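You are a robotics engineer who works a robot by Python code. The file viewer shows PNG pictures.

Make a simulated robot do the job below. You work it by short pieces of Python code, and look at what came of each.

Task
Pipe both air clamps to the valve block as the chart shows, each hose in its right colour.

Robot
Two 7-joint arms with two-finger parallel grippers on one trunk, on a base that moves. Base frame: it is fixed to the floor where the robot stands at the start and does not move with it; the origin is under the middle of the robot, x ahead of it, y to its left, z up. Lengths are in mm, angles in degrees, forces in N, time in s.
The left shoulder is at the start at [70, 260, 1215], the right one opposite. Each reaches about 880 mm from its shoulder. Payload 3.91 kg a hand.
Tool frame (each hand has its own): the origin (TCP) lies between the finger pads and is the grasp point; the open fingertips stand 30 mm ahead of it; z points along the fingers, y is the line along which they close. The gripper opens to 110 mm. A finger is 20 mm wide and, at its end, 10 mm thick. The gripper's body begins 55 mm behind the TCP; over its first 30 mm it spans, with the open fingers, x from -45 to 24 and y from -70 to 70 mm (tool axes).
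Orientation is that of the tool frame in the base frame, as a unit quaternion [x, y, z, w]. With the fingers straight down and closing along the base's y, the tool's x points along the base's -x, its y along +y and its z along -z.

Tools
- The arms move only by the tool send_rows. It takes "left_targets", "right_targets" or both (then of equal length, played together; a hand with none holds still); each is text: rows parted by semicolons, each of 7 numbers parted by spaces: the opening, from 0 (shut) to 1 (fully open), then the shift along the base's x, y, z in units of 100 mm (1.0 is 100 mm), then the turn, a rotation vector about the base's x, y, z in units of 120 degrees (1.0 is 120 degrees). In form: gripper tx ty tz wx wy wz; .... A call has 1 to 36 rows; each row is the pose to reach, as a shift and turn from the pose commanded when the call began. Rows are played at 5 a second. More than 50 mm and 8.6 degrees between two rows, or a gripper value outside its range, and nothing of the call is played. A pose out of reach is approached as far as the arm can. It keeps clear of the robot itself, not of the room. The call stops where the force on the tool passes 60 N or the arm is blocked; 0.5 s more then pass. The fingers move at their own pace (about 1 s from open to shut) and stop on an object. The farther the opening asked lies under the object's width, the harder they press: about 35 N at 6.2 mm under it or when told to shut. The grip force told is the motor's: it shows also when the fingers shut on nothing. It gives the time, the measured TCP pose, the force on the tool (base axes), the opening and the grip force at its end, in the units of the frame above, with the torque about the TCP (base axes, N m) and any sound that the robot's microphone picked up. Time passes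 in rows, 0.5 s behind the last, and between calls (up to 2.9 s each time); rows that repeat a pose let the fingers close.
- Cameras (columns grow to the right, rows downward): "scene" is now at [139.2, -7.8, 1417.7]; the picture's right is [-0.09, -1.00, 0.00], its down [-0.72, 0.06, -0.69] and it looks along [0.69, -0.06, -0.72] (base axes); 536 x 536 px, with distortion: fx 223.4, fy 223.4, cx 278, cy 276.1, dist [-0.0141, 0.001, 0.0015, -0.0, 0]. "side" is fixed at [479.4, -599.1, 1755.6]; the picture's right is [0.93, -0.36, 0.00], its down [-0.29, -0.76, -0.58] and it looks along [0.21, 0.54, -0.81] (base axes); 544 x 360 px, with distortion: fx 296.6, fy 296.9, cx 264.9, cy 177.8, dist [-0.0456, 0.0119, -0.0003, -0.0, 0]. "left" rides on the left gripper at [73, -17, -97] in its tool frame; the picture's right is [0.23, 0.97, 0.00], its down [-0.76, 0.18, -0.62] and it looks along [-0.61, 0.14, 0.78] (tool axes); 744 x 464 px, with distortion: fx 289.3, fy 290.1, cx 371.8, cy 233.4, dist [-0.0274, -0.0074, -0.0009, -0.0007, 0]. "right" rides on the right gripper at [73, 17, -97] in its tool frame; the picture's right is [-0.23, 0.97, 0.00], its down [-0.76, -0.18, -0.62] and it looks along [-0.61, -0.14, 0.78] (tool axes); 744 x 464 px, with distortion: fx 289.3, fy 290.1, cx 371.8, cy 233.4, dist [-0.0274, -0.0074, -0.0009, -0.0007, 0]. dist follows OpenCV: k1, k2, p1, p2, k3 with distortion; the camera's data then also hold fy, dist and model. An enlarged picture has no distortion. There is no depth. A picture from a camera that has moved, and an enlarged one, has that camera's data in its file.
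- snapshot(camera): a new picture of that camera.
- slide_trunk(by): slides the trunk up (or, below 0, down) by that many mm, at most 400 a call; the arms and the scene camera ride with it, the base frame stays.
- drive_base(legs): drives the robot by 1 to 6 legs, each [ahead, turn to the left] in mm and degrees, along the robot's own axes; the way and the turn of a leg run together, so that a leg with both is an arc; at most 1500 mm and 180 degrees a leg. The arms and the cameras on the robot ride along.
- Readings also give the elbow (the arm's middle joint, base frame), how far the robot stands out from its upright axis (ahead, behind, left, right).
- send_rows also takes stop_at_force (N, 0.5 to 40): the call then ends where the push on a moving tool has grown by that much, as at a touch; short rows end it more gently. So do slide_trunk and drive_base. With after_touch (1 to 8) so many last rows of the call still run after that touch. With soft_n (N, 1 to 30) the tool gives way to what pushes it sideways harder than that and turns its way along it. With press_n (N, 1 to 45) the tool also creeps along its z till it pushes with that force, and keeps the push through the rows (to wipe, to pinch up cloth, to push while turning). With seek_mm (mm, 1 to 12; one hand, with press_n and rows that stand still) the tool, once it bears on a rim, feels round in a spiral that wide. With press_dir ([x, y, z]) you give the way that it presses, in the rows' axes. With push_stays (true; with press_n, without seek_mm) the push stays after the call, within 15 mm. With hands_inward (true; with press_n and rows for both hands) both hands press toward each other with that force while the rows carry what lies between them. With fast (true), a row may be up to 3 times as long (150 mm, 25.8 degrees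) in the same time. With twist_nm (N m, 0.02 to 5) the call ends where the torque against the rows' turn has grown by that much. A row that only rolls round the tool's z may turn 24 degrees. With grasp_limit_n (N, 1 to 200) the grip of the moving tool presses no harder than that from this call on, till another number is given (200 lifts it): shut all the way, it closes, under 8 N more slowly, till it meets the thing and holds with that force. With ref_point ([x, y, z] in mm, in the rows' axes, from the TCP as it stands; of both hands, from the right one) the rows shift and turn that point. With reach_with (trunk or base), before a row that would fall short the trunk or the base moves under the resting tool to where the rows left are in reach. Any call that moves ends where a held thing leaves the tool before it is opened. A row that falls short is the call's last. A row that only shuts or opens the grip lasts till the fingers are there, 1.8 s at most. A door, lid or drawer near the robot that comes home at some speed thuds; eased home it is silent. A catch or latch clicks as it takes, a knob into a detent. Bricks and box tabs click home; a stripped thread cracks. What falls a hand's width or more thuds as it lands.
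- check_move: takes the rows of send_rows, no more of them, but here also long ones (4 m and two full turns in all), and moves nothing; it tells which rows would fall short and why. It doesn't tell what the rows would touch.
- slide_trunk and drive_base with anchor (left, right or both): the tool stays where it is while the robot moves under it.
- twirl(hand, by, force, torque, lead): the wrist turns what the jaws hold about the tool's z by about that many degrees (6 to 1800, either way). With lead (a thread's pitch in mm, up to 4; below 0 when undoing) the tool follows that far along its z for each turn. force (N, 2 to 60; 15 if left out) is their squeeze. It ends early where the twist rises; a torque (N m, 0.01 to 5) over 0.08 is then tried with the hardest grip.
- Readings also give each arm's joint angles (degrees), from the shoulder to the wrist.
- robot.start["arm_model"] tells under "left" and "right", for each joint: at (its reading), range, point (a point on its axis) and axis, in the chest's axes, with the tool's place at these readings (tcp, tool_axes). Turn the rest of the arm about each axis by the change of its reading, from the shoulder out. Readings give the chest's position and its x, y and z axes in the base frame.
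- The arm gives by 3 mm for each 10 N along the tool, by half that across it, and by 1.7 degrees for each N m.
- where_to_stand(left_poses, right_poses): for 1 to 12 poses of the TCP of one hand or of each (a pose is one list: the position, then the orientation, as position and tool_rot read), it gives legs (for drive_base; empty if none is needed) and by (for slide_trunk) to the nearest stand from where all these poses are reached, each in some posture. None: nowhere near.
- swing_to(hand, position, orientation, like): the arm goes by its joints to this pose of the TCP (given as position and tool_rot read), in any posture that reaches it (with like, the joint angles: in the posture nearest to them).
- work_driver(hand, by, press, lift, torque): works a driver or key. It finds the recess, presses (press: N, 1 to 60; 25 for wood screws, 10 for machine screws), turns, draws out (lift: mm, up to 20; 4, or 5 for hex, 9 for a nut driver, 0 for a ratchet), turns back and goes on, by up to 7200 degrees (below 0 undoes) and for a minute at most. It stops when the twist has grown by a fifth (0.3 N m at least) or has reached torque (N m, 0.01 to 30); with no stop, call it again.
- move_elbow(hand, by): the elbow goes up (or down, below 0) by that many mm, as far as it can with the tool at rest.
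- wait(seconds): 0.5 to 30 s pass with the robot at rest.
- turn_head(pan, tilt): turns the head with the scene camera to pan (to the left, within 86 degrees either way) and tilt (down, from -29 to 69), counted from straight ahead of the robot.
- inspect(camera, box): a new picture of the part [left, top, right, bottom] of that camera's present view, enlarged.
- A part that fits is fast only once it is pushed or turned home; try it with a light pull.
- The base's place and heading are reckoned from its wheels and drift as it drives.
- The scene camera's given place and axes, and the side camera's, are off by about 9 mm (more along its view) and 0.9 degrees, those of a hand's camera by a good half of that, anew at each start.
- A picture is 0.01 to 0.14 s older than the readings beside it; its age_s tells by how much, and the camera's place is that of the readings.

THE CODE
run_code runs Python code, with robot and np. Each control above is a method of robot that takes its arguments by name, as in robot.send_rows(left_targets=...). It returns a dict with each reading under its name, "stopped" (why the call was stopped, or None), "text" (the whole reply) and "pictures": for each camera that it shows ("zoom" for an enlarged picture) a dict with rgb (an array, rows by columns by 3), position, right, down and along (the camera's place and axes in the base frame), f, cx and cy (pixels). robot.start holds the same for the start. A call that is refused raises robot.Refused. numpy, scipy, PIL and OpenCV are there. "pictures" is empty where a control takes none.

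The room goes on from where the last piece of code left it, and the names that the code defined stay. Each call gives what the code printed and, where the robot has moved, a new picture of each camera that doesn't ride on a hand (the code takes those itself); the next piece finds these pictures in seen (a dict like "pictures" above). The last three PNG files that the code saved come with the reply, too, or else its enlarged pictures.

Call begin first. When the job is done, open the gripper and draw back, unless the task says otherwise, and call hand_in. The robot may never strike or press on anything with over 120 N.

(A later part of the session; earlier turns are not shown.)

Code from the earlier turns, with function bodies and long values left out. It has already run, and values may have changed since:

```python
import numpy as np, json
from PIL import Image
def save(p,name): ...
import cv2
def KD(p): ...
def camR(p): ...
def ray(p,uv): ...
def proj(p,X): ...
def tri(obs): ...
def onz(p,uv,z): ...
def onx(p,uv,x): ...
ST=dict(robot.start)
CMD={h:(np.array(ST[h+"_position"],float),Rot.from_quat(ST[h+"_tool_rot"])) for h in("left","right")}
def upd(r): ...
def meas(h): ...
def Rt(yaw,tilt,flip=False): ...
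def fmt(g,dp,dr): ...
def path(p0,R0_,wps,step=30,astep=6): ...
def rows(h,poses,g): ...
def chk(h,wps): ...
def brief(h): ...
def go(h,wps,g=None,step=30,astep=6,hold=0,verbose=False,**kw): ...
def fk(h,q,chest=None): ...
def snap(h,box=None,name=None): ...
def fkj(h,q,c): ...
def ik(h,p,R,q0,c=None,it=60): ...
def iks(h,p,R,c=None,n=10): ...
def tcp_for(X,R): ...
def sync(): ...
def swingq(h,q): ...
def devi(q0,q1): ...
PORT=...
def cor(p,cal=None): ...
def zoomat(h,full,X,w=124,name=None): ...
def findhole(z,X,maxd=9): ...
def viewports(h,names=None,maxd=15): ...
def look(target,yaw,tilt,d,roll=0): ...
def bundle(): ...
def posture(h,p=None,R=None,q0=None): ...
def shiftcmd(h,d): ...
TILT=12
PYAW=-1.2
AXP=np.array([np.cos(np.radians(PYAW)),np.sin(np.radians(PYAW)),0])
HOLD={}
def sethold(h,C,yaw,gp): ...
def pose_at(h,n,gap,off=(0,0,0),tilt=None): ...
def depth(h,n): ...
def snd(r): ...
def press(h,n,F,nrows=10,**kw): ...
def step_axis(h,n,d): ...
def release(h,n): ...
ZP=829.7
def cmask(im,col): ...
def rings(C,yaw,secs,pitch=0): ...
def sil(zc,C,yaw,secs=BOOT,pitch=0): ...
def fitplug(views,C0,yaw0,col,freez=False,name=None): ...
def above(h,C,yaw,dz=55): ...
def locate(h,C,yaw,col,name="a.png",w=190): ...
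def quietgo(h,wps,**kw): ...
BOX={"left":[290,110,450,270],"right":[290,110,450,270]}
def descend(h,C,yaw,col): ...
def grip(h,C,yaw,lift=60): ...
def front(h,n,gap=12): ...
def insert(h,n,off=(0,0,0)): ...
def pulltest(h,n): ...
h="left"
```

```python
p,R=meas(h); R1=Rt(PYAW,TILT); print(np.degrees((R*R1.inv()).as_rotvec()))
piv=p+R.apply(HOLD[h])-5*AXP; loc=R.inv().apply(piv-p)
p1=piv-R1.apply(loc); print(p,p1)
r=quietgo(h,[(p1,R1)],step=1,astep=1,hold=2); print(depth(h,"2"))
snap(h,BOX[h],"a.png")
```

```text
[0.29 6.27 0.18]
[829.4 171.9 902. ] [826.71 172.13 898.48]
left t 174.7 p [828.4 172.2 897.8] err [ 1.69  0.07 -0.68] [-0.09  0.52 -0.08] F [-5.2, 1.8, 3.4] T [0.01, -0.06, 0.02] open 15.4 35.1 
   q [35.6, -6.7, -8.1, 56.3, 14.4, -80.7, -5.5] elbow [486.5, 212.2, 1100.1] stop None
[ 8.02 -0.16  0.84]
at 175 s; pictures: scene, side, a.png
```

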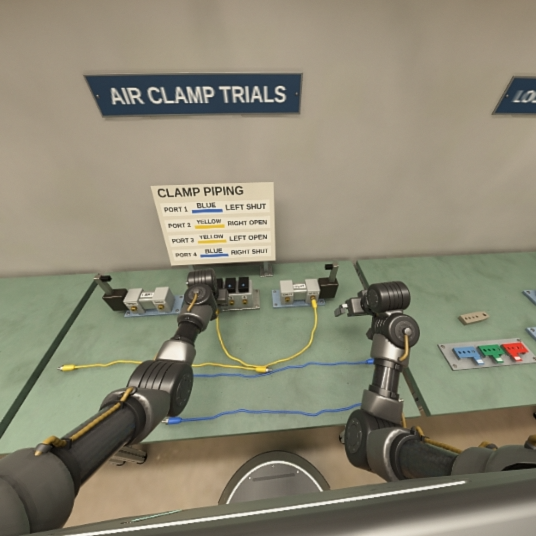

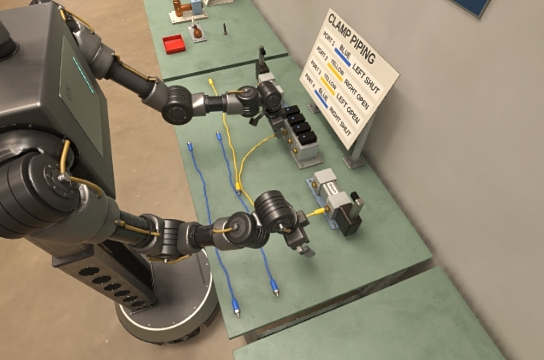

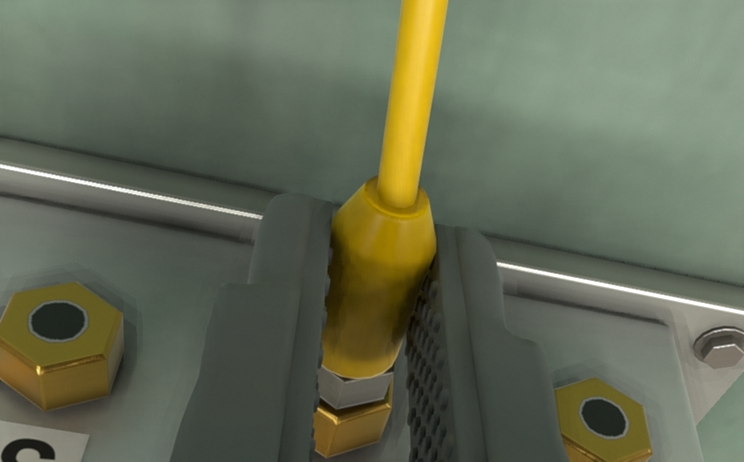

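```python
quietgo(h,[(CMD[h][0]+[0,0,0.8],None)],hold=1)
r=press(h,"2",25,8); d0=depth(h,"2")[0]
snap(h,BOX[h],"a.png")
def pulltest(h,n):
    d0=depth(h,n)[0]
    for i in range(14):
        F=np.array(ST[h+"_force"])@AXP
        F=step_axis(h,n,-3.0 if F<-10 else -1.5 if F<1 else -1.0)
        if F>6: return depth(h,n)[0]>d0-2.5
        if depth(h,n)[0]<d0-4: return False
    return False
print("holds",pulltest(h,"2")); snap(h,BOX[h],"b.png")
```

```text
left t 175.2 p [828.5 172.2 897.9] err [ 1.79  0.07 -1.38] [-0.09  0.52 -0.08] F [-5.2, 0.6, 2.1] T [0.03, 0.01, 0.04] open 15.4 34.9 
   q [35.6, -6.7, -8.2, 56.4, 14.5, -81.0, -5.5] elbow [486.5, 212.2, 1100.1] stop None
left t 177.0 p [829.9 172.3 899.8] err [0. 0. 0.] [0. 0. 0.] F [-24.9, 1.4, 5.5] T [0.01, 0.38, 0.04] open 15.4 35.0 
   q [37.3, -6.9, -7.4, 53.1, 14.1, -80.5, -5.3] elbow [495.2, 207.1, 1107.4] stop None
depth [ 9.1  -0.21  2.16]
step -3.0 F [-19.2, 0.1, 4.4] depth [ 9.05 -0.15  2.03] None
step -3.0 F [-11.8, -0.7, 1.0] depth [ 9.09 -0.04  2.07] None
step -3.0 F [-3.8, -1.2, 0.3] depth [ 8.52 -0.12  1.29] None
step -1.5 F [0.0, -2.7, 0.1] depth [ 8.5  -0.27  1.4 ] None
step -1.5 F [2.6, -1.4, -0.9] depth [ 8.41 -0.17  1.3 ] None
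step -1.0 F [2.8, 0.0, -0.4] depth [ 8.31 -0.17  1.3 ] None
step -1.0 F [6.3, -1.1, -0.6] depth [ 8.4  -0.15  1.36] None
holds True
at 184 s; pictures: scene, side, a.png, b.png
```

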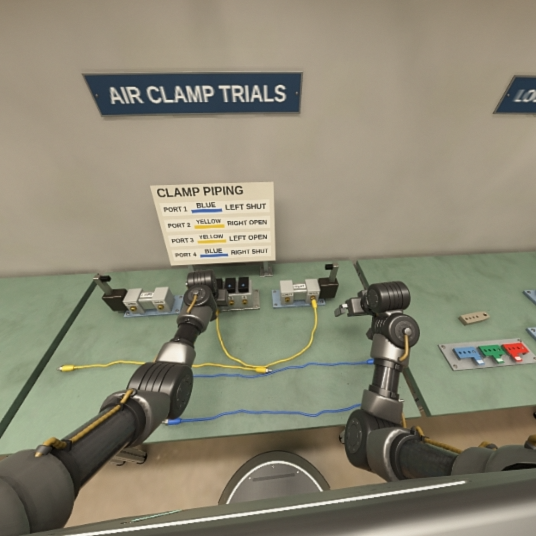

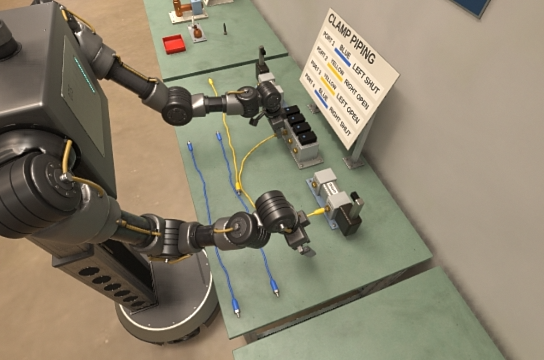

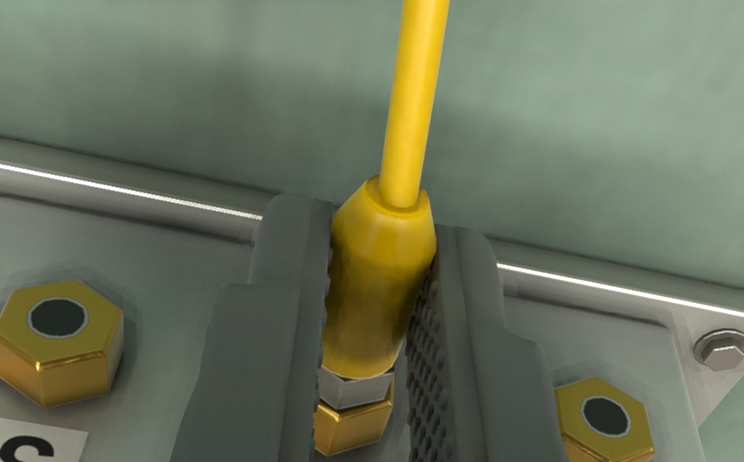

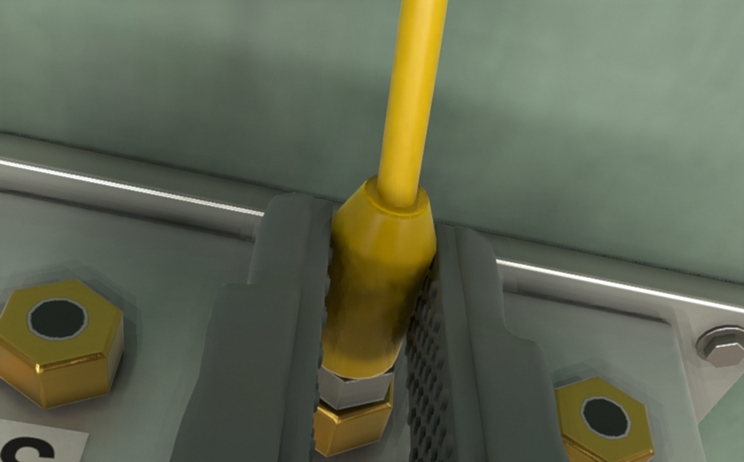

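```python
release("left","2")
quietgo("left",[((750,215,950),Rt(-15,25))],g=1.0,hold=3)
f=snap("left"); zoomat("left",f,PORT["2"]-15*AXP,150,"a.png")
quietgo("left",[((720,420,980),Rt(10,25))],hold=1)
z=snap("scene",[190,320,330,420],"c.png")
z=snap("side",[200,140,320,230],"b.png")
```

```text
step 1.5 F [4.1, -1.5, -0.5] depth [ 8.4  -0.15  1.36] None
left t 186.0 p [828.2 172.7 898.6] err [-0.4  0.4  0.6] [0. 0. 0.] F [0.0, -0.2, -0.2] T [-0.01, 0.0, 0.0] open 28.4 0.2 
   q [35.0, -6.6, -8.1, 57.4, 14.5, -80.8, -5.6] elbow [482.0, 209.9, 1101.6] stop None
left t 187.5 p [819.3 174.4 928.1] err [-1.3  2.1  0.1] [0.   0.13 0.  ] F [0.1, 0.6, 1.0] T [0.02, -0.03, 0.02] open 28.4 0.0 
   q [33.5, -5.5, -10.5, 65.9, 15.9, -87.8, -5.4] elbow [474.2, 216.7, 1091.8] stop None
left t 188.6 p [789.1 172.3 968.5] err [-1.5  0.   0.5] [ 0.01 -0.   -0.11] F [-0.5, -0.3, -0.5] T [0.02, -0.02, -0.01] open 28.4 0.1 
   q [30.0, -2.9, -15.1, 79.9, 17.8, -98.3, -3.7] elbow [458.7, 233.6, 1074.8] stop None
left t 190.1 p [749.1 214.7 949.5] err [-0.9 -0.3 -0.5] [ 0.31  0.14 -0.12] F [0.6, -1.4, 0.8] T [-0.03, -0.01, 0.0] open 109.9 0.0 
   q [15.7, -6.5, 1.0, 96.5, 8.4, -88.2, -24.1] elbow [374.6, 216.6, 1037.6] stop None
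left t 192.2 p [718.8 421.1 981.5] err [-1.2  1.1  1.5] [ 0.17  0.09 -0.21] F [-0.4, 0.4, -0.2] T [0.02, -0.02, 0.02] open 109.9 0.1 
   q [16.9, 2.2, 20.4, 101.4, 12.6, -93.5, -23.5] elbow [380.5, 288.0, 1036.4] stop None
at 192 s; pictures: scene, side, a.png, c.png, b.png
```

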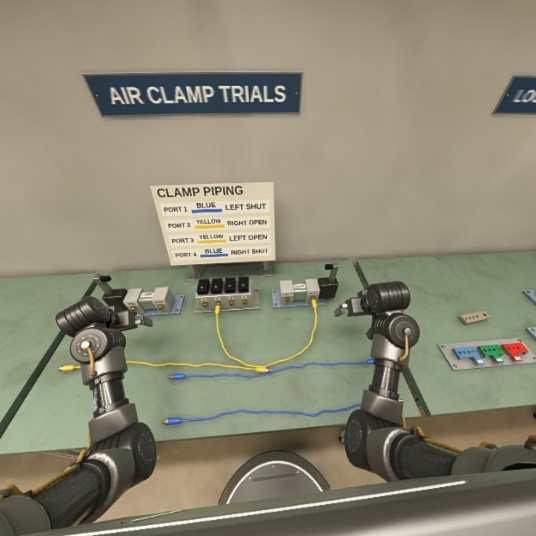

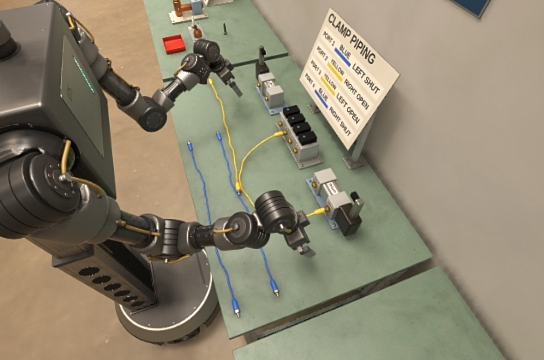

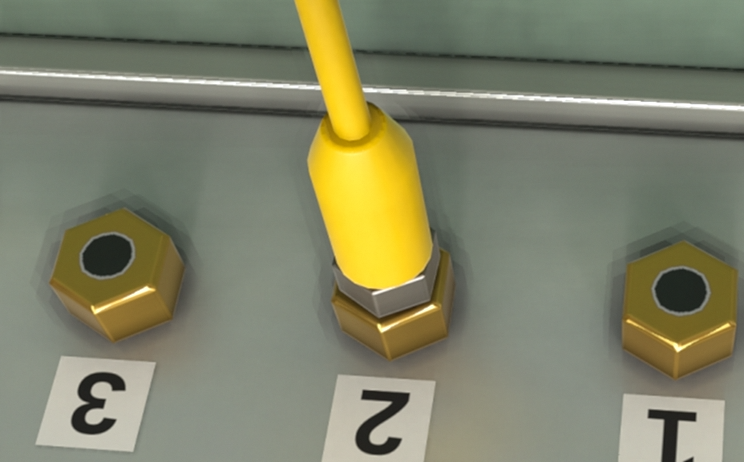

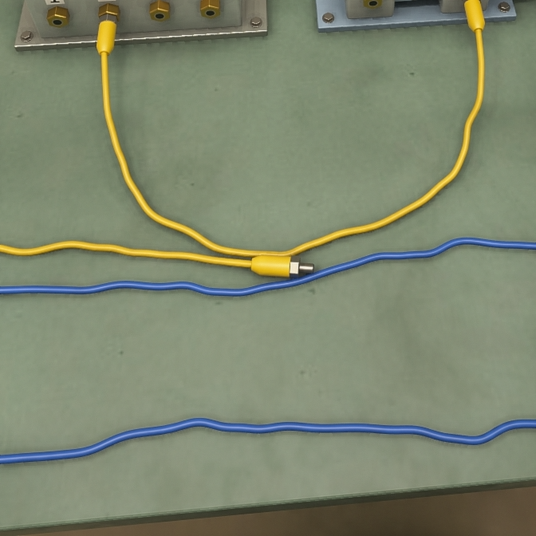

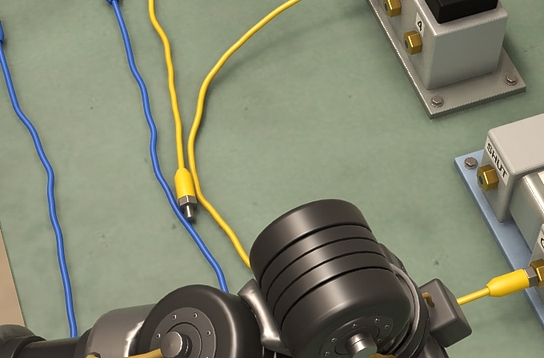

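```python
sc=snap("scene"); Xs=onz(sc,(67,368),ZP); print(Xs, onz(sc,(262,369.5),ZP), onz(sc,(50,350),821), onz(sc,(22,395),821))
chk("left",[((690,600,950),Rt(50,15)),above("left",Xs,90),above("left",Xs,90,0),((690,740,1050),Rt(90,25)),((690,600,1000),Rt(50,20)),((740,497,920),Rt(0,TILT)),((835,497,897),Rt(0,TILT))])
quietgo("left",[((690,600,950),Rt(50,15)),above("left",Xs,90)],g=0.36,hold=3)
C,yaw,f=locate("left",Xs,90,"y"); save(f,"b.png")
```

```text
[672.8  686.29 829.7 ] [610.9   19.07 829.7 ] [751.57 795.13 821.  ] [598.01 792.59 821.  ]
every row is in reach
left t 195.7 p [671.8 680.5 908. ] err [-1.  -0.8  1. ] [-0.15  0.33 -0.05] F [-0.2, 0.5, -1.4] T [0.02, 0.0, 0.01] open 40.0 0.0 
   q [35.2, 25.4, 25.5, 45.7, 34.8, -79.6, 20.3] elbow [456.1, 437.4, 1132.7] stop None
plug [674.55 667.93 829.7 ] yaw 90.7 mis 0.031
at 196 s; pictures: scene, side, a.png, b.png
```

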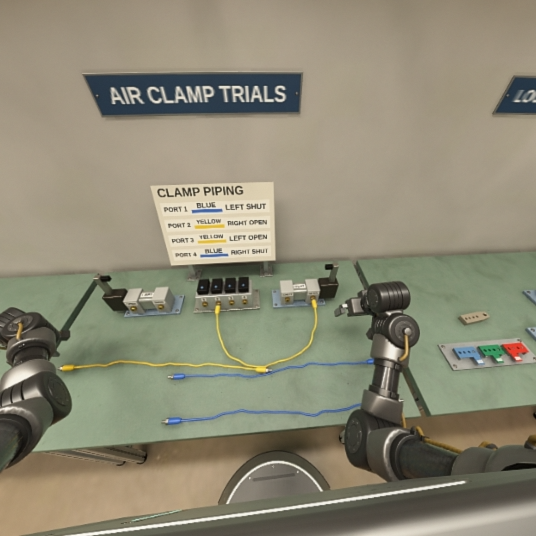

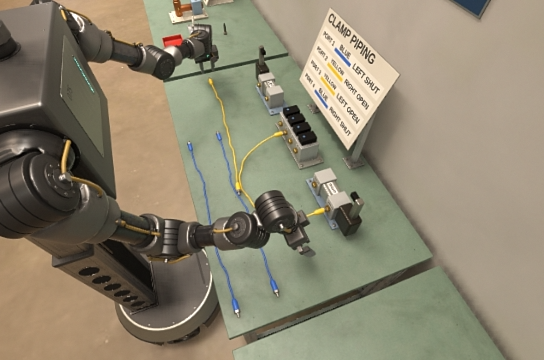

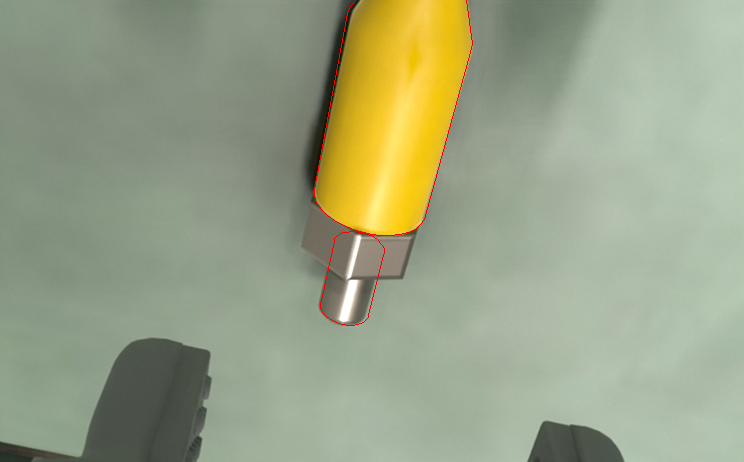

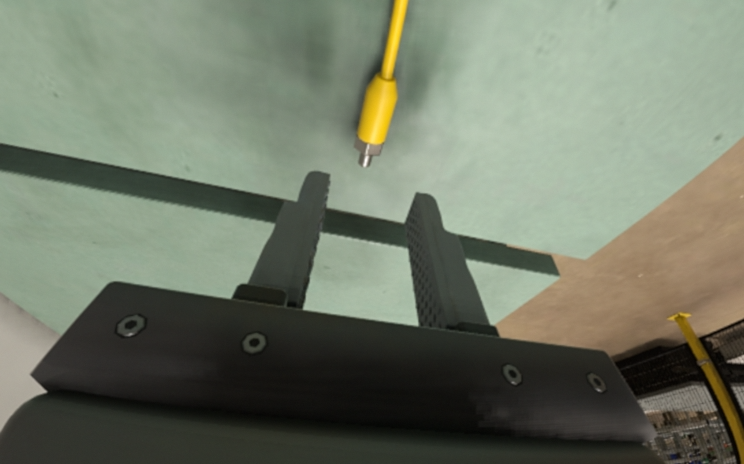

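```python
o=descend("left",C,yaw,"y")
if o: grip("left",*o)
chk("left",[((680,780,950),Rt(90,25)),((680,860,980),Rt(90,35)),((680,900,1000),Rt(90,40))])
```

```text
left t 197.4 p [673.5 663.1 866.3] err [-1.12  0.16  0.3 ] [-0.31  0.09 -0.05] F [-0.3, 0.2, -0.5] T [-0.01, 0.04, 0.01] open 40.0 0.1 
   q [36.0, 23.1, 28.1, 39.2, 32.0, -71.8, 23.6] elbow [465.3, 419.6, 1127.3] stop None
plug [676.04 666.97 829.7 ] yaw 89.9 mis 0.059
left t 198.1 p [675.  662.  859.3] err [-1.03  0.02 -0.7 ] [-0.31  0.31  0.22] F [0.5, 0.0, -0.3] T [-0.01, 0.0, -0.02] open 40.0 0.1 
   q [36.4, 23.1, 28.6, 37.5, 30.8, -70.3, 23.9] elbow [466.0, 421.0, 1129.7] stop None
left t 201.0 p [674.6 663.4 851.7] err [0. 0. 0.] [0. 0. 0.] F [0.0, -0.3, 1.4] T [0.02, 0.05, 0.02] open 40.0 0.3 
   q [37.2, 23.5, 29.5, 34.3, 29.1, -67.7, 25.0] elbow [472.0, 422.6, 1131.3] stop stopped in row 12 (left hand): the force on the tool changed by as much as was asked; the commanded pose now lies on the row's line, as far along as the tool got
  >> stopped in row 12 (left hand): the force on the tool changed by as much as was asked; the commanded pose now lies on the row's line, as far along as the tool got
touch z 851.7
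left t 201.8 p [675.1 662.6 852.6] err [-0.93  0.62  0.1 ] [-0.23  0.23  0.21] F [0.5, 0.6, 0.7] T [0.01, 0.0, 0.01] open 40.0 0.0 
   q [37.0, 23.4, 29.3, 34.7, 29.4, -68.1, 24.9] elbow [472.7, 422.3, 1134.5] stop None
left t 203.4 p [675.2 662.7 852.4] err [-0.83  0.72 -0.1 ] [-0.31  0.31  0.22] F [-0.6, 1.1, -0.7] T [0.0, 0.05, 0.0] open 15.4 34.7 
   q [37.1, 23.4, 29.3, 34.5, 29.3, -68.0, 25.0] elbow [472.7, 422.3, 1134.5] stop None
tip in tool [-32.17   0.    29.64]
left t 204.3 p [676.1 664.4 864. ] err [ 0.07  2.42 -0.5 ] [-0.23  0.23  0.21] F [0.8, -0.2, -0.6] T [-0.01, -0.02, -0.02] open 15.4 34.7 
   q [36.1, 23.1, 28.4, 38.6, 31.5, -71.2, 23.3] elbow [465.4, 422.1, 1130.8] stop None
left t 205.7 p [676.1 663.8 913.4] err [0.07 1.82 0.9 ] [-0.31  0.31  0.22] F [-0.9, -0.3, -0.2] T [-0.02, 0.01, 0.01] open 15.4 35.5 
   q [33.9, 24.1, 22.7, 49.9, 38.3, -82.8, 19.7] elbow [454.0, 424.7, 1121.3] stop None
left hand would fall short: row 2, 3 (row 2: the arm is stretched; short by 38.0 mm and 4.0 degrees; the last pose is in reach with the trunk moved by -150.0 mm; with reach_with the robot looks for a place from which the rows are in reach)
at 206 s; pictures: scene, side, a.png, b.png, c.png
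```

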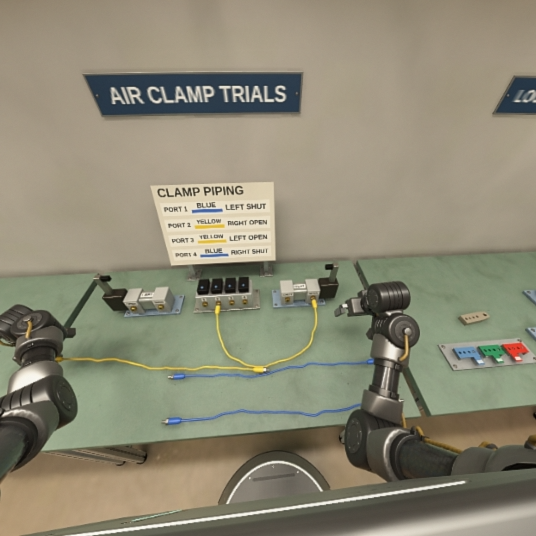

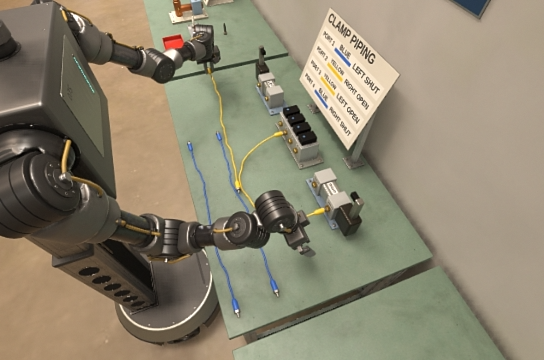

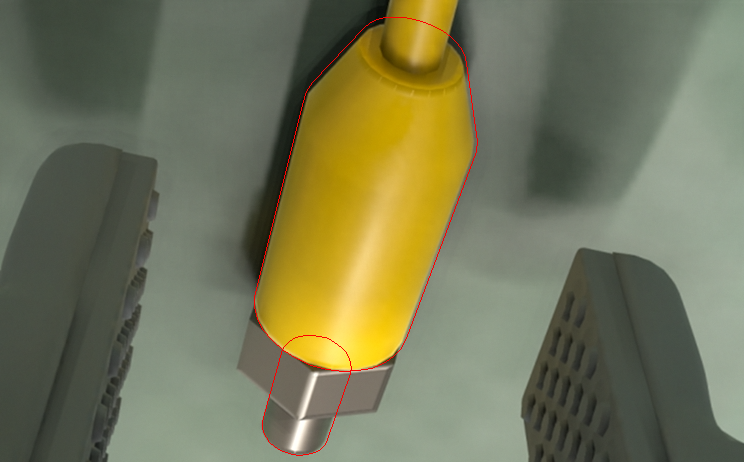

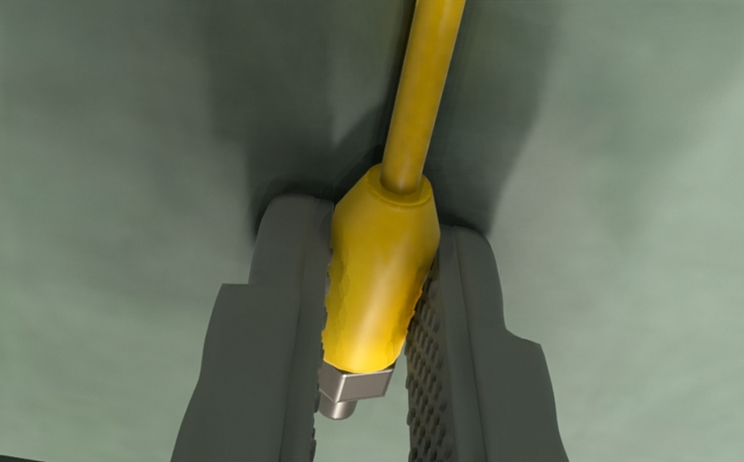

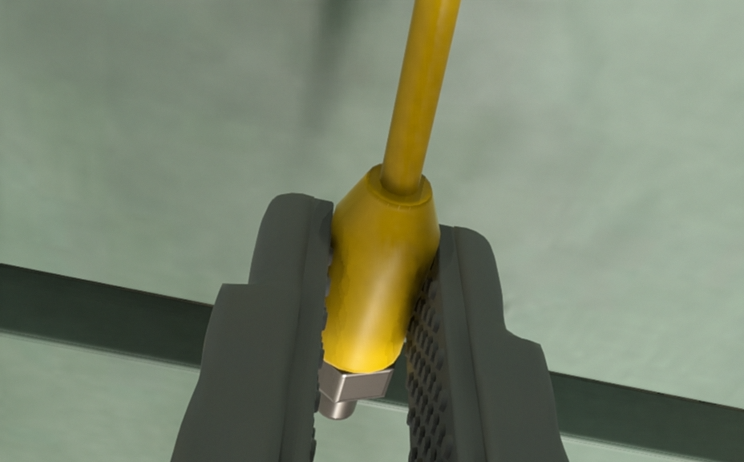

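```python
for p,R in [((720,780,1000),Rt(80,30)),((720,790,1060),Rt(80,35)),((740,780,1080),Rt(75,40))]:
    print(ik("left",np.array(p,float),R,ST["left_joint angles"]))
r=chk("left",[((700,750,950),Rt(85,22)),((720,780,1000),Rt(80,30)),((730,785,1060),Rt(78,36))])
if "every row" in r["text"]:
    quietgo("left",[((700,750,950),Rt(85,22)),((720,780,1000),Rt(80,30)),((730,785,1060),Rt(78,36))],step=12,astep=3,hold=2)
z=snap("scene",[130,290,300,420],"c.png")
```

```text
(array([ 41.53,  36.66,  11.91,  39.65,  13.06, -69.52,  35.5 ]), np.float64(1.3280452410697117e-11), np.float64(37.650107947082226))
(array([ 40.73,  38.03,   9.27,  49.34,  21.99, -75.15,  28.21]), np.float64(5.209785393794664e-13), np.float64(39.850083136900125))
(array([ 39.69,  37.47,   6.86,  54.2 ,  23.33, -73.57,  25.48]), np.float64(6.226884551155832e-13), np.float64(41.432689058847856))
every row is in reach
left t 210.8 p [ 729.4  785.5 1058.4] err [-0.6  0.5 -1.6] [-0.04  0.12  0.09] F [0.5, -0.5, -0.9] T [-0.02, 0.0, 0.04] open 15.1 35.1 
   q [43.8, 35.2, 10.8, 46.2, 31.4, -70.7, 16.2] elbow [479.1, 484.1, 1190.0] stop None
at 211 s; pictures: scene, side, c.png
```

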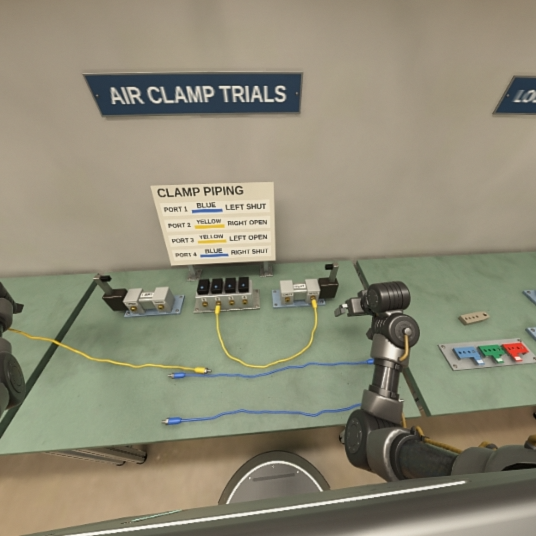

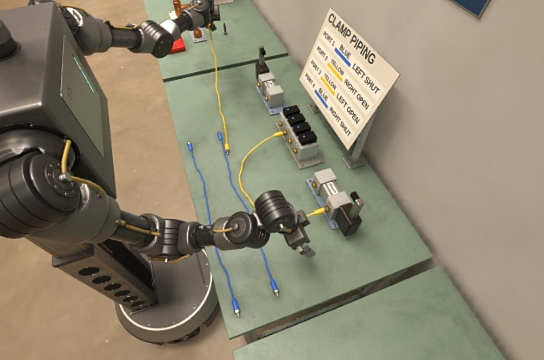

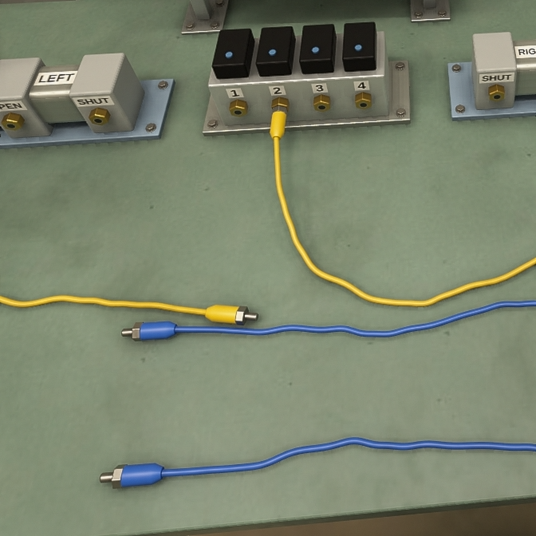

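```python
w=[((790,700,1180),Rt(60,50))]
w2=[((730,590,1050),Rt(35,30)),((720,510,950),Rt(5,18)),pose_at("left","Lo",35,(0,0,1.2))]
r=chk("left",w+w2)
if "every row" in r["text"]:
    quietgo("left",w,step=12,astep=3,hold=2)
    z=snap("scene",[60,250,300,430],"b.png")
    quietgo("left",w2,step=15,astep=4)
    def front(h,n,gap=12,off=(0,0,0)):
        quietgo(h,[pose_at(h,n,gap,off)],step=6,hold=3)
        G=snap(h,BOX[h],None); zc=cor(G); p,R=meas(h)
        im=G["rgb"].copy(); 
        cv2.polylines(im,[proj(zc,rings(PORT[n],PYAW,[(0,4.5)])).round().astype(np.int32)],True,(255,0,0),1)
        cv2.polylines(im,[proj(zc,rings(p+R.apply(HOLD[h]),PYAW,[(0,3.8)])).round().astype(np.int32)],True,(0,255,255),1)
        Image.fromarray(im).save("a.png"); print("depth",depth(h,n))
    front("left","Lo",12,(0,0,1.2))
    z=snap("scene",[60,250,300,430],"c.png")
```

```text
every row is in reach
left t 214.0 p [ 790.4  700.1 1180.9] err [0.4 0.1 0.9] [-0.3   0.37  0.1 ] F [0.4, 0.5, -0.4] T [0.03, -0.01, 0.02] open 15.1 35.1 
   q [40.1, 36.1, -2.0, 74.6, 35.9, -80.6, 9.0] elbow [463.0, 482.3, 1176.9] stop None
left t 220.1 p [790.  499.7 897.6] err [-2.11  0.58 -0.07] [ 0.36  0.18 -0.03] F [-0.5, -0.4, -0.2] T [0.03, -0.02, 0.0] open 15.1 35.2 
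   q [35.6, 11.6, 26.5, 54.6, 5.4, -80.8, -35.3] elbow [479.6, 352.4, 1106.2] stop None
left t 221.6 p [813.2 499.5 897.8] err [-1.9   0.86  0.13] [0.35 0.06 0.08] F [0.0, 0.6, -0.6] T [0.0, -0.03, 0.0] open 15.1 34.9 
   q [40.3, 12.9, 24.9, 45.9, 5.4, -76.6, -34.3] elbow [499.5, 358.2, 1127.5] stop None
depth [-13.95   1.01   1.29]
at 222 s; pictures: scene, side, b.png, a.png, c.png
```

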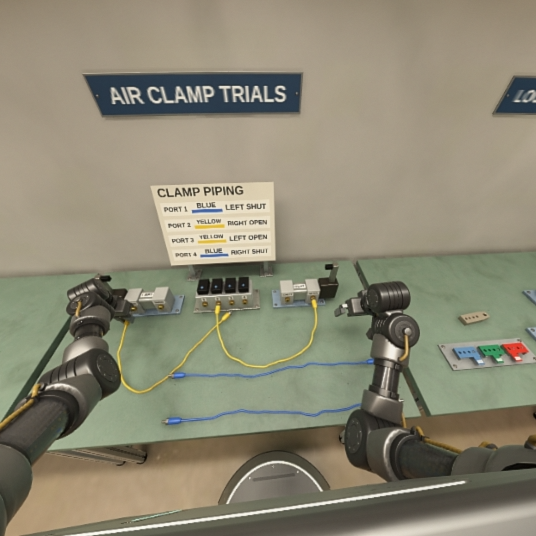

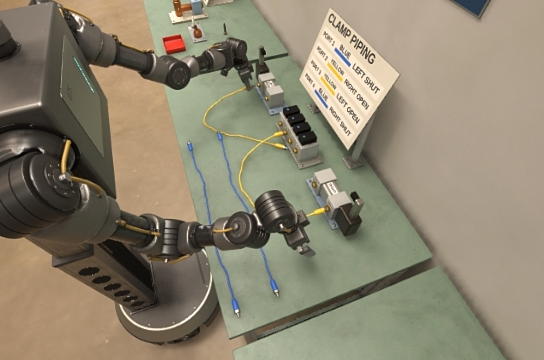

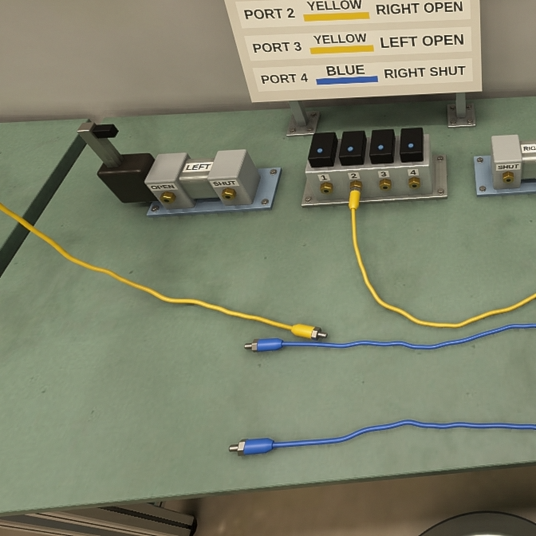

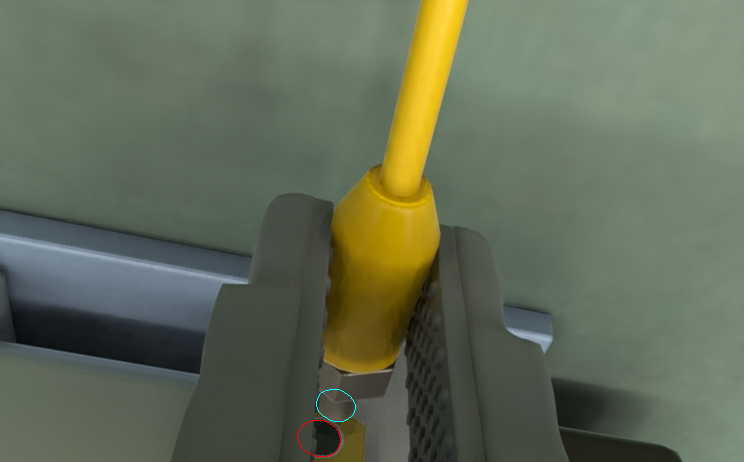

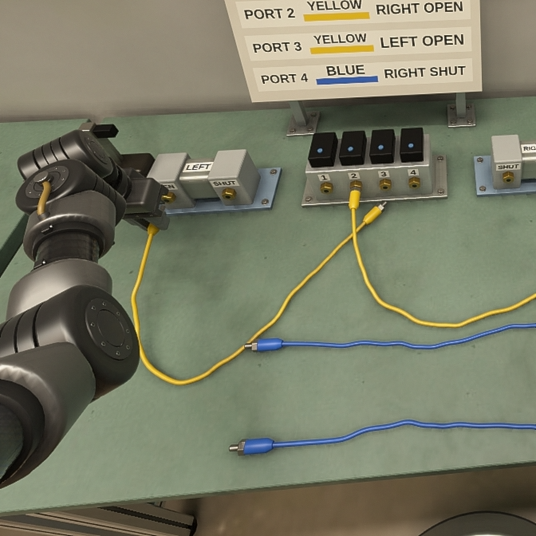

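```python
def feel(h,n,off):
    quietgo(h,[pose_at(h,n,6,off)],step=3,hold=1)
    r=quietgo(h,[pose_at(h,n,-14,off)],step=1.0,stop_at_force=6); d=depth(h,n); print("first touch depth",d)
    snap(h,BOX[h],"a.png"); return d
feel("left","Lo",(0,-0.7,1.3))
```

```text
left t 222.5 p [819.4 498.7 897.7] err [-1.7   0.89 -0.07] [0.35 0.06 0.08] F [0.5, 0.6, -0.8] T [0.0, 0.01, -0.01] open 15.1 35.1 
   q [42.0, 13.4, 24.3, 42.7, 5.4, -75.2, -33.9] elbow [509.9, 358.5, 1140.7] stop None
left t 225.8 p [828.8 498.8 897.4] err [0. 0. 0.] [0. 0. 0.] F [-2.5, -0.2, -0.1] T [-0.02, 0.03, -0.02] open 15.2 35.0 
   q [44.9, 14.3, 23.3, 36.7, 5.3, -72.5, -33.3] elbow [519.3, 365.4, 1151.1] stop stopped in row 13 (left hand): the force on the tool changed by as much as was asked; the commanded pose now lies on the row's line, as far along as the tool got
  >> stopped in row 13 (left hand): the force on the tool changed by as much as was asked; the commanded pose now lies on the row's line, as far along as the tool got
first touch depth [1.53 0.46 0.66]
at 226 s; pictures: scene, side, a.png
```

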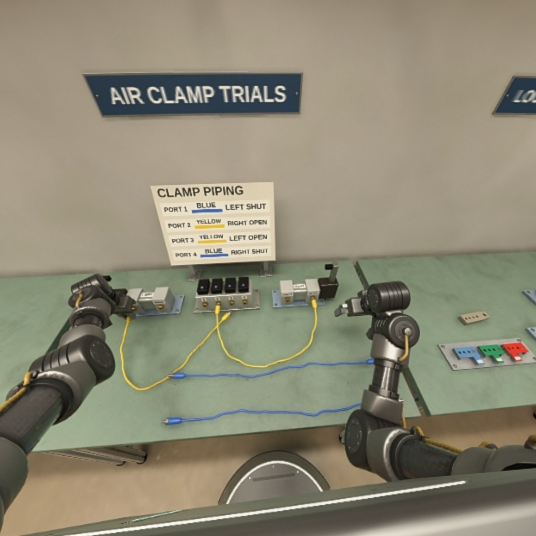

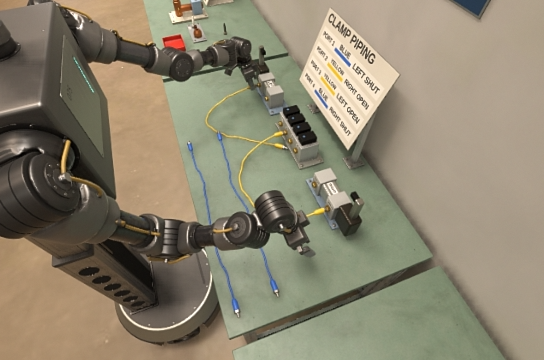

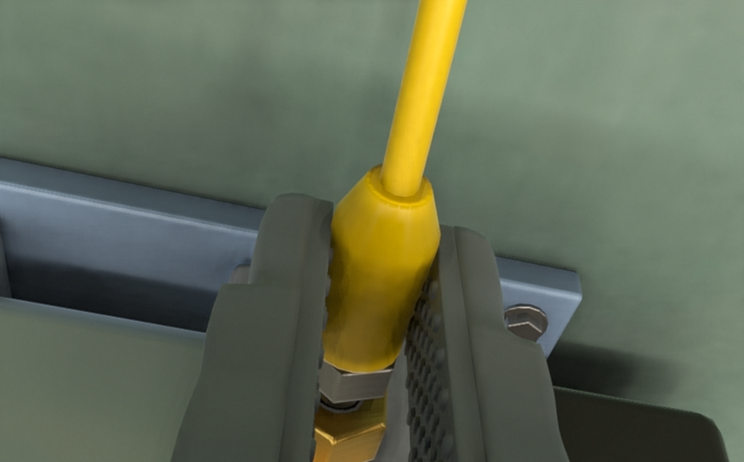

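```python
def home(h,n):
    d0=depth(h,n)[0]
    r=press(h,n,20,12); ok="snap" in r["text"]
    r=press(h,n,25,5); ok|="snap" in r["text"]
    print("snap",ok,"travel",depth(h,n)[0]-d0); snap(h,BOX[h],"a.png")
    if not ok: return False
    ok=pulltest(h,n); print("holds",ok); snap(h,BOX[h],"b.png"); return ok
ok=home("left","Lo")
```

```text
left t 228.3 p [838.4 499.2 898.6] err [0. 0. 0.] [0. 0. 0.] F [-19.1, -3.8, 3.2] T [-0.06, 0.36, -0.09] open 15.2 35.3 
   q [50.5, 16.1, 21.4, 24.9, 4.9, -67.5, -32.3] elbow [536.2, 376.2, 1184.7] stop None
  >> heard: snap
depth [10.7   1.08  1.19]
left t 229.6 p [838.5 499.2 898.7] err [0. 0. 0.] [0. 0. 0.] F [-26.3, -1.6, 2.8] T [-0.07, 0.46, -0.07] open 15.2 34.5 
   q [51.4, 16.4, 21.1, 23.1, 4.9, -66.8, -32.1] elbow [540.5, 378.3, 1187.5] stop None
depth [10.76  1.1   1.22]
snap True travel 9.229455264853373
step -3.0 F [-20.5, -1.8, 4.3] depth [10.7   1.15  1.19] None
step -3.0 F [-11.2, 0.8, 0.0] depth [10.75  1.15  1.32] None
step -3.0 F [-5.5, -0.3, 1.9] depth [10.77  1.13  1.39] None
step -1.5 F [-4.0, -0.3, 2.4] depth [10.72  1.13  1.36] None
step -1.5 F [2.8, 0.2, 0.1] depth [10.3  -0.43  0.54] None
step -1.0 F [5.4, 0.0, 0.1] depth [10.19 -0.45  0.59] None
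step -1.0 F [6.0, -0.7, -0.1] depth [10.19 -0.45  0.59] None
holds True
at 236 s; pictures: scene, side, a.png, b.png
```

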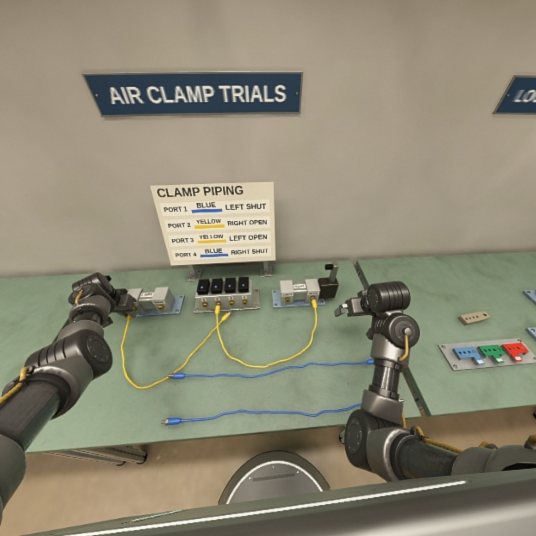

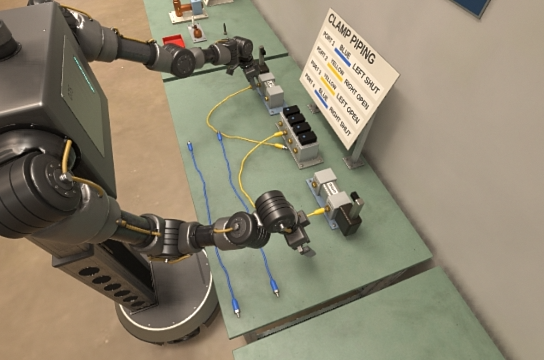

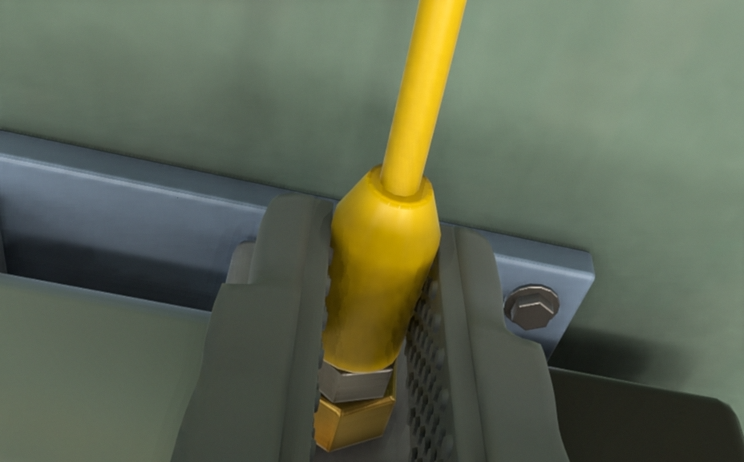

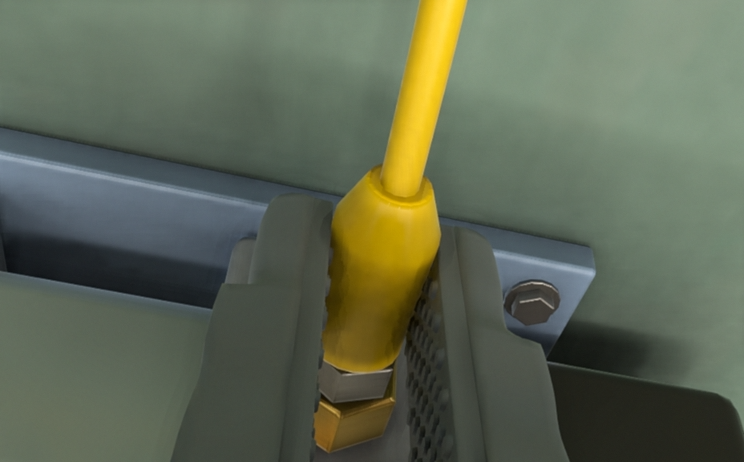

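```python
release("left","Lo")
quietgo("left",[((750,460,960),Rt(10,25))],g=1.0,hold=3)
f=snap("left"); zoomat("left",f,PORT["Lo"]-15*AXP,150,"c.png")
quietgo("left",[((760,180,960),Rt(-25,15))],hold=3)
sc=snap("scene")
C,yaw,f=locate("left",(825,140,ZP),-40,"y",w=220); save(f,"b.png")
```

```text
step 1.5 F [2.4, -0.8, 1.8] depth [10.19 -0.5   0.59] None
left t 238.2 p [836.  499.2 898.3] err [-1.3  1.6  1.2] [0.   0.11 0.  ] F [0.0, -0.4, 0.3] T [-0.02, 0.01, -0.01] open 28.3 0.0 
   q [46.8, 14.9, 22.9, 32.8, 4.9, -70.3, -32.9] elbow [523.9, 369.9, 1164.9] stop None
left t 239.6 p [827.1 499.4 926.6] err [-2.2  1.8 -0.5] [0. 0. 0.] F [-0.8, 0.0, -0.5] T [-0.01, 0.0, -0.01] open 28.3 0.1 
   q [42.9, 13.5, 23.0, 46.3, 5.7, -79.8, -33.3] elbow [511.2, 357.1, 1143.0] stop None
left t 241.0 p [797.7 500.  967.3] err [-1.6  2.4  0.2] [0. 0. 0.] F [-0.2, -0.8, -0.1] T [-0.01, 0.03, 0.0] open 28.3 0.1 
   q [37.2, 12.4, 23.8, 64.5, 6.2, -92.5, -34.1] elbow [486.1, 352.8, 1114.4] stop None
left t 242.5 p [748.  460.6 960.7] err [-2.   0.6  0.7] [0.07 0.09 0.24] F [-0.6, -0.2, 0.2] T [0.01, 0.02, 0.0] open 109.8 0.1 
   q [22.6, 2.8, 26.8, 89.9, 11.7, -87.4, -29.1] elbow [414.0, 291.1, 1051.6] stop None
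left t 245.2 p [761.4 181.5 962.1] err [1.4 1.5 2.1] [ 0.1   0.15 -0.27] F [0.1, -0.6, 0.3] T [0.02, 0.0, -0.01] open 109.8 0.1 
   q [23.2, -6.2, -3.3, 88.9, 4.8, -98.5, -24.9] elbow [414.9, 216.3, 1056.0] stop None
plug [829.1  149.21 829.7 ] yaw -41.7 mis 0.237
at 245 s; pictures: scene, side, c.png, a.png, b.png
```

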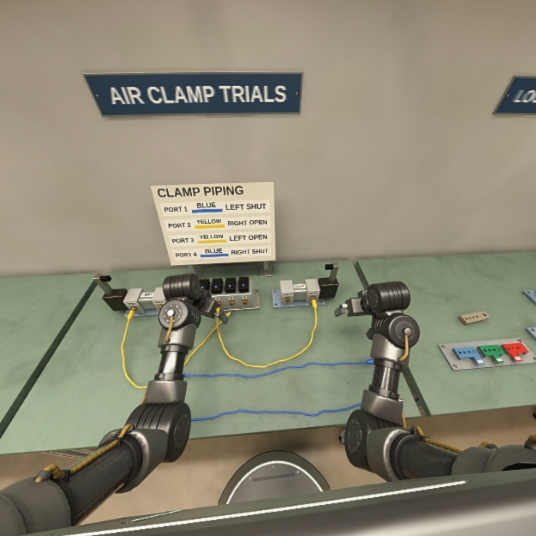

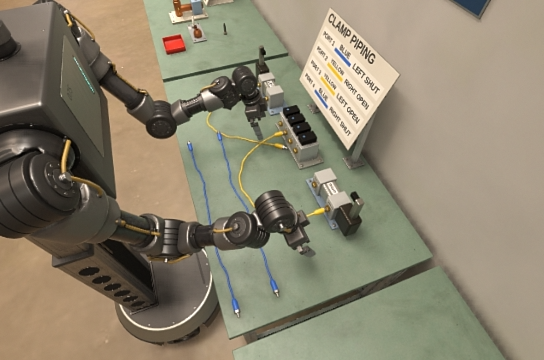

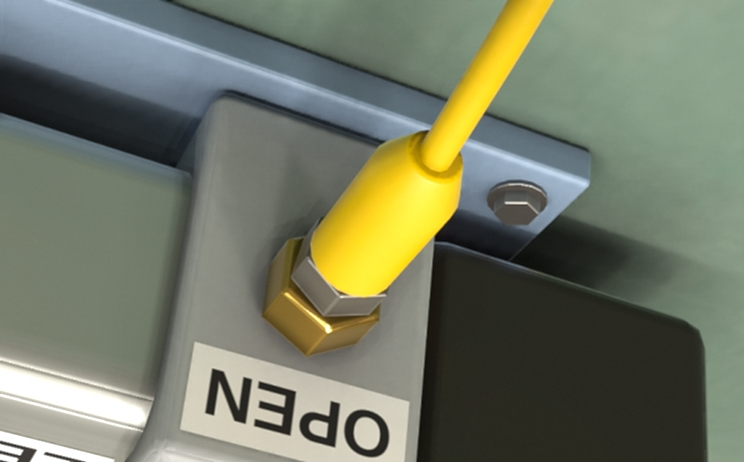

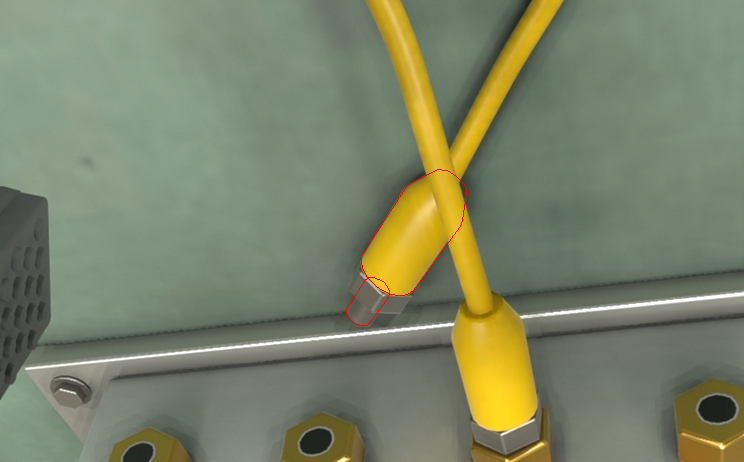

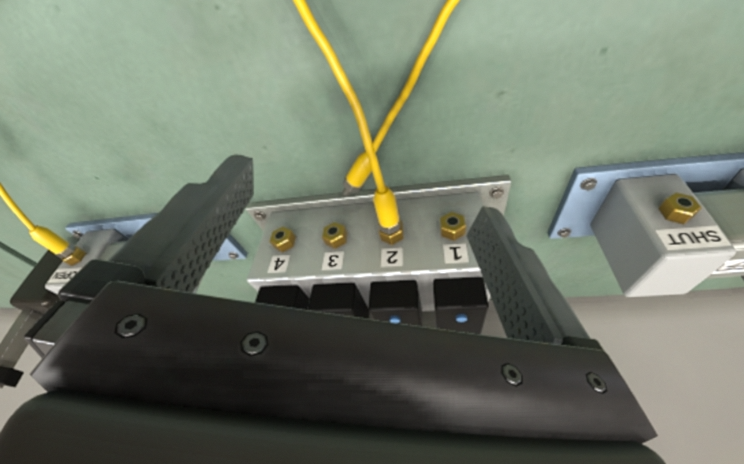

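```python
def topview(views,z=824,x=(420,920),y=(-450,750),s=0.62,name="c.png"):
    xs=np.arange(x[1],x[0],-1/s);ys=np.arange(y[1],y[0],-1/s);Y,X=np.meshgrid(ys,xs);P=np.c_[X.ravel(),Y.ravel(),np.full(X.size,z)]
    out=np.zeros(X.shape+(3,),np.uint8)
    for v in views:
        vc=cor(v);Xc=(P-vc["position"])@camR(vc);uv=proj(vc,P).astype(np.float32).reshape(X.shape+(2,))
        bad=(Xc[:,2]<20)|(np.hypot(Xc[:,0],Xc[:,1])>1.9*Xc[:,2]);uv[bad.reshape(X.shape)]=-9
        im=cv2.remap(v["rgb"],uv[...,0],uv[...,1],cv2.INTER_LINEAR);m=im.sum(2)>0;out[m]=im[m]
    st=100 if y[1]-y[0]>600 else 50
    for gx in range(int(np.ceil(x[0]/st))*st,x[1],st):
        r_=int((x[1]-gx)*s);out[r_,::4]=255;cv2.putText(out,str(gx),(2,r_-2),0,.4,(255,255,255),1)
    for gy in range(int(np.ceil(y[0]/st))*st+0,y[1],st):
        c0=min(int((y[1]-gy)*s),out.shape[1]-1);out[::4,c0]=255;cv2.putText(out,str(gy),(c0+2,12),0,.4,(255,255,255),1)
    Image.fromarray(out).save(name)
quietgo("left",[((700,260,940),Rt(-42,12))],g=0.3,hold=3)
f=snap("left",name="b.png"); topview([f],x=(560,880),y=(60,460),s=1.8)
```

```text
left t 247.1 p [699.1 260.4 940.1] err [-0.9  0.4  0.1] [ 0.02  0.18 -0.2 ] F [-0.6, -0.7, 0.9] T [0.03, -0.02, 0.02] open 33.0 0.1 
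   q [16.8, -7.3, 13.6, 97.6, -4.1, -105.4, -50.0] elbow [379.3, 220.2, 1037.2] stop None
at 247 s; pictures: scene, side, b.png, c.png
```

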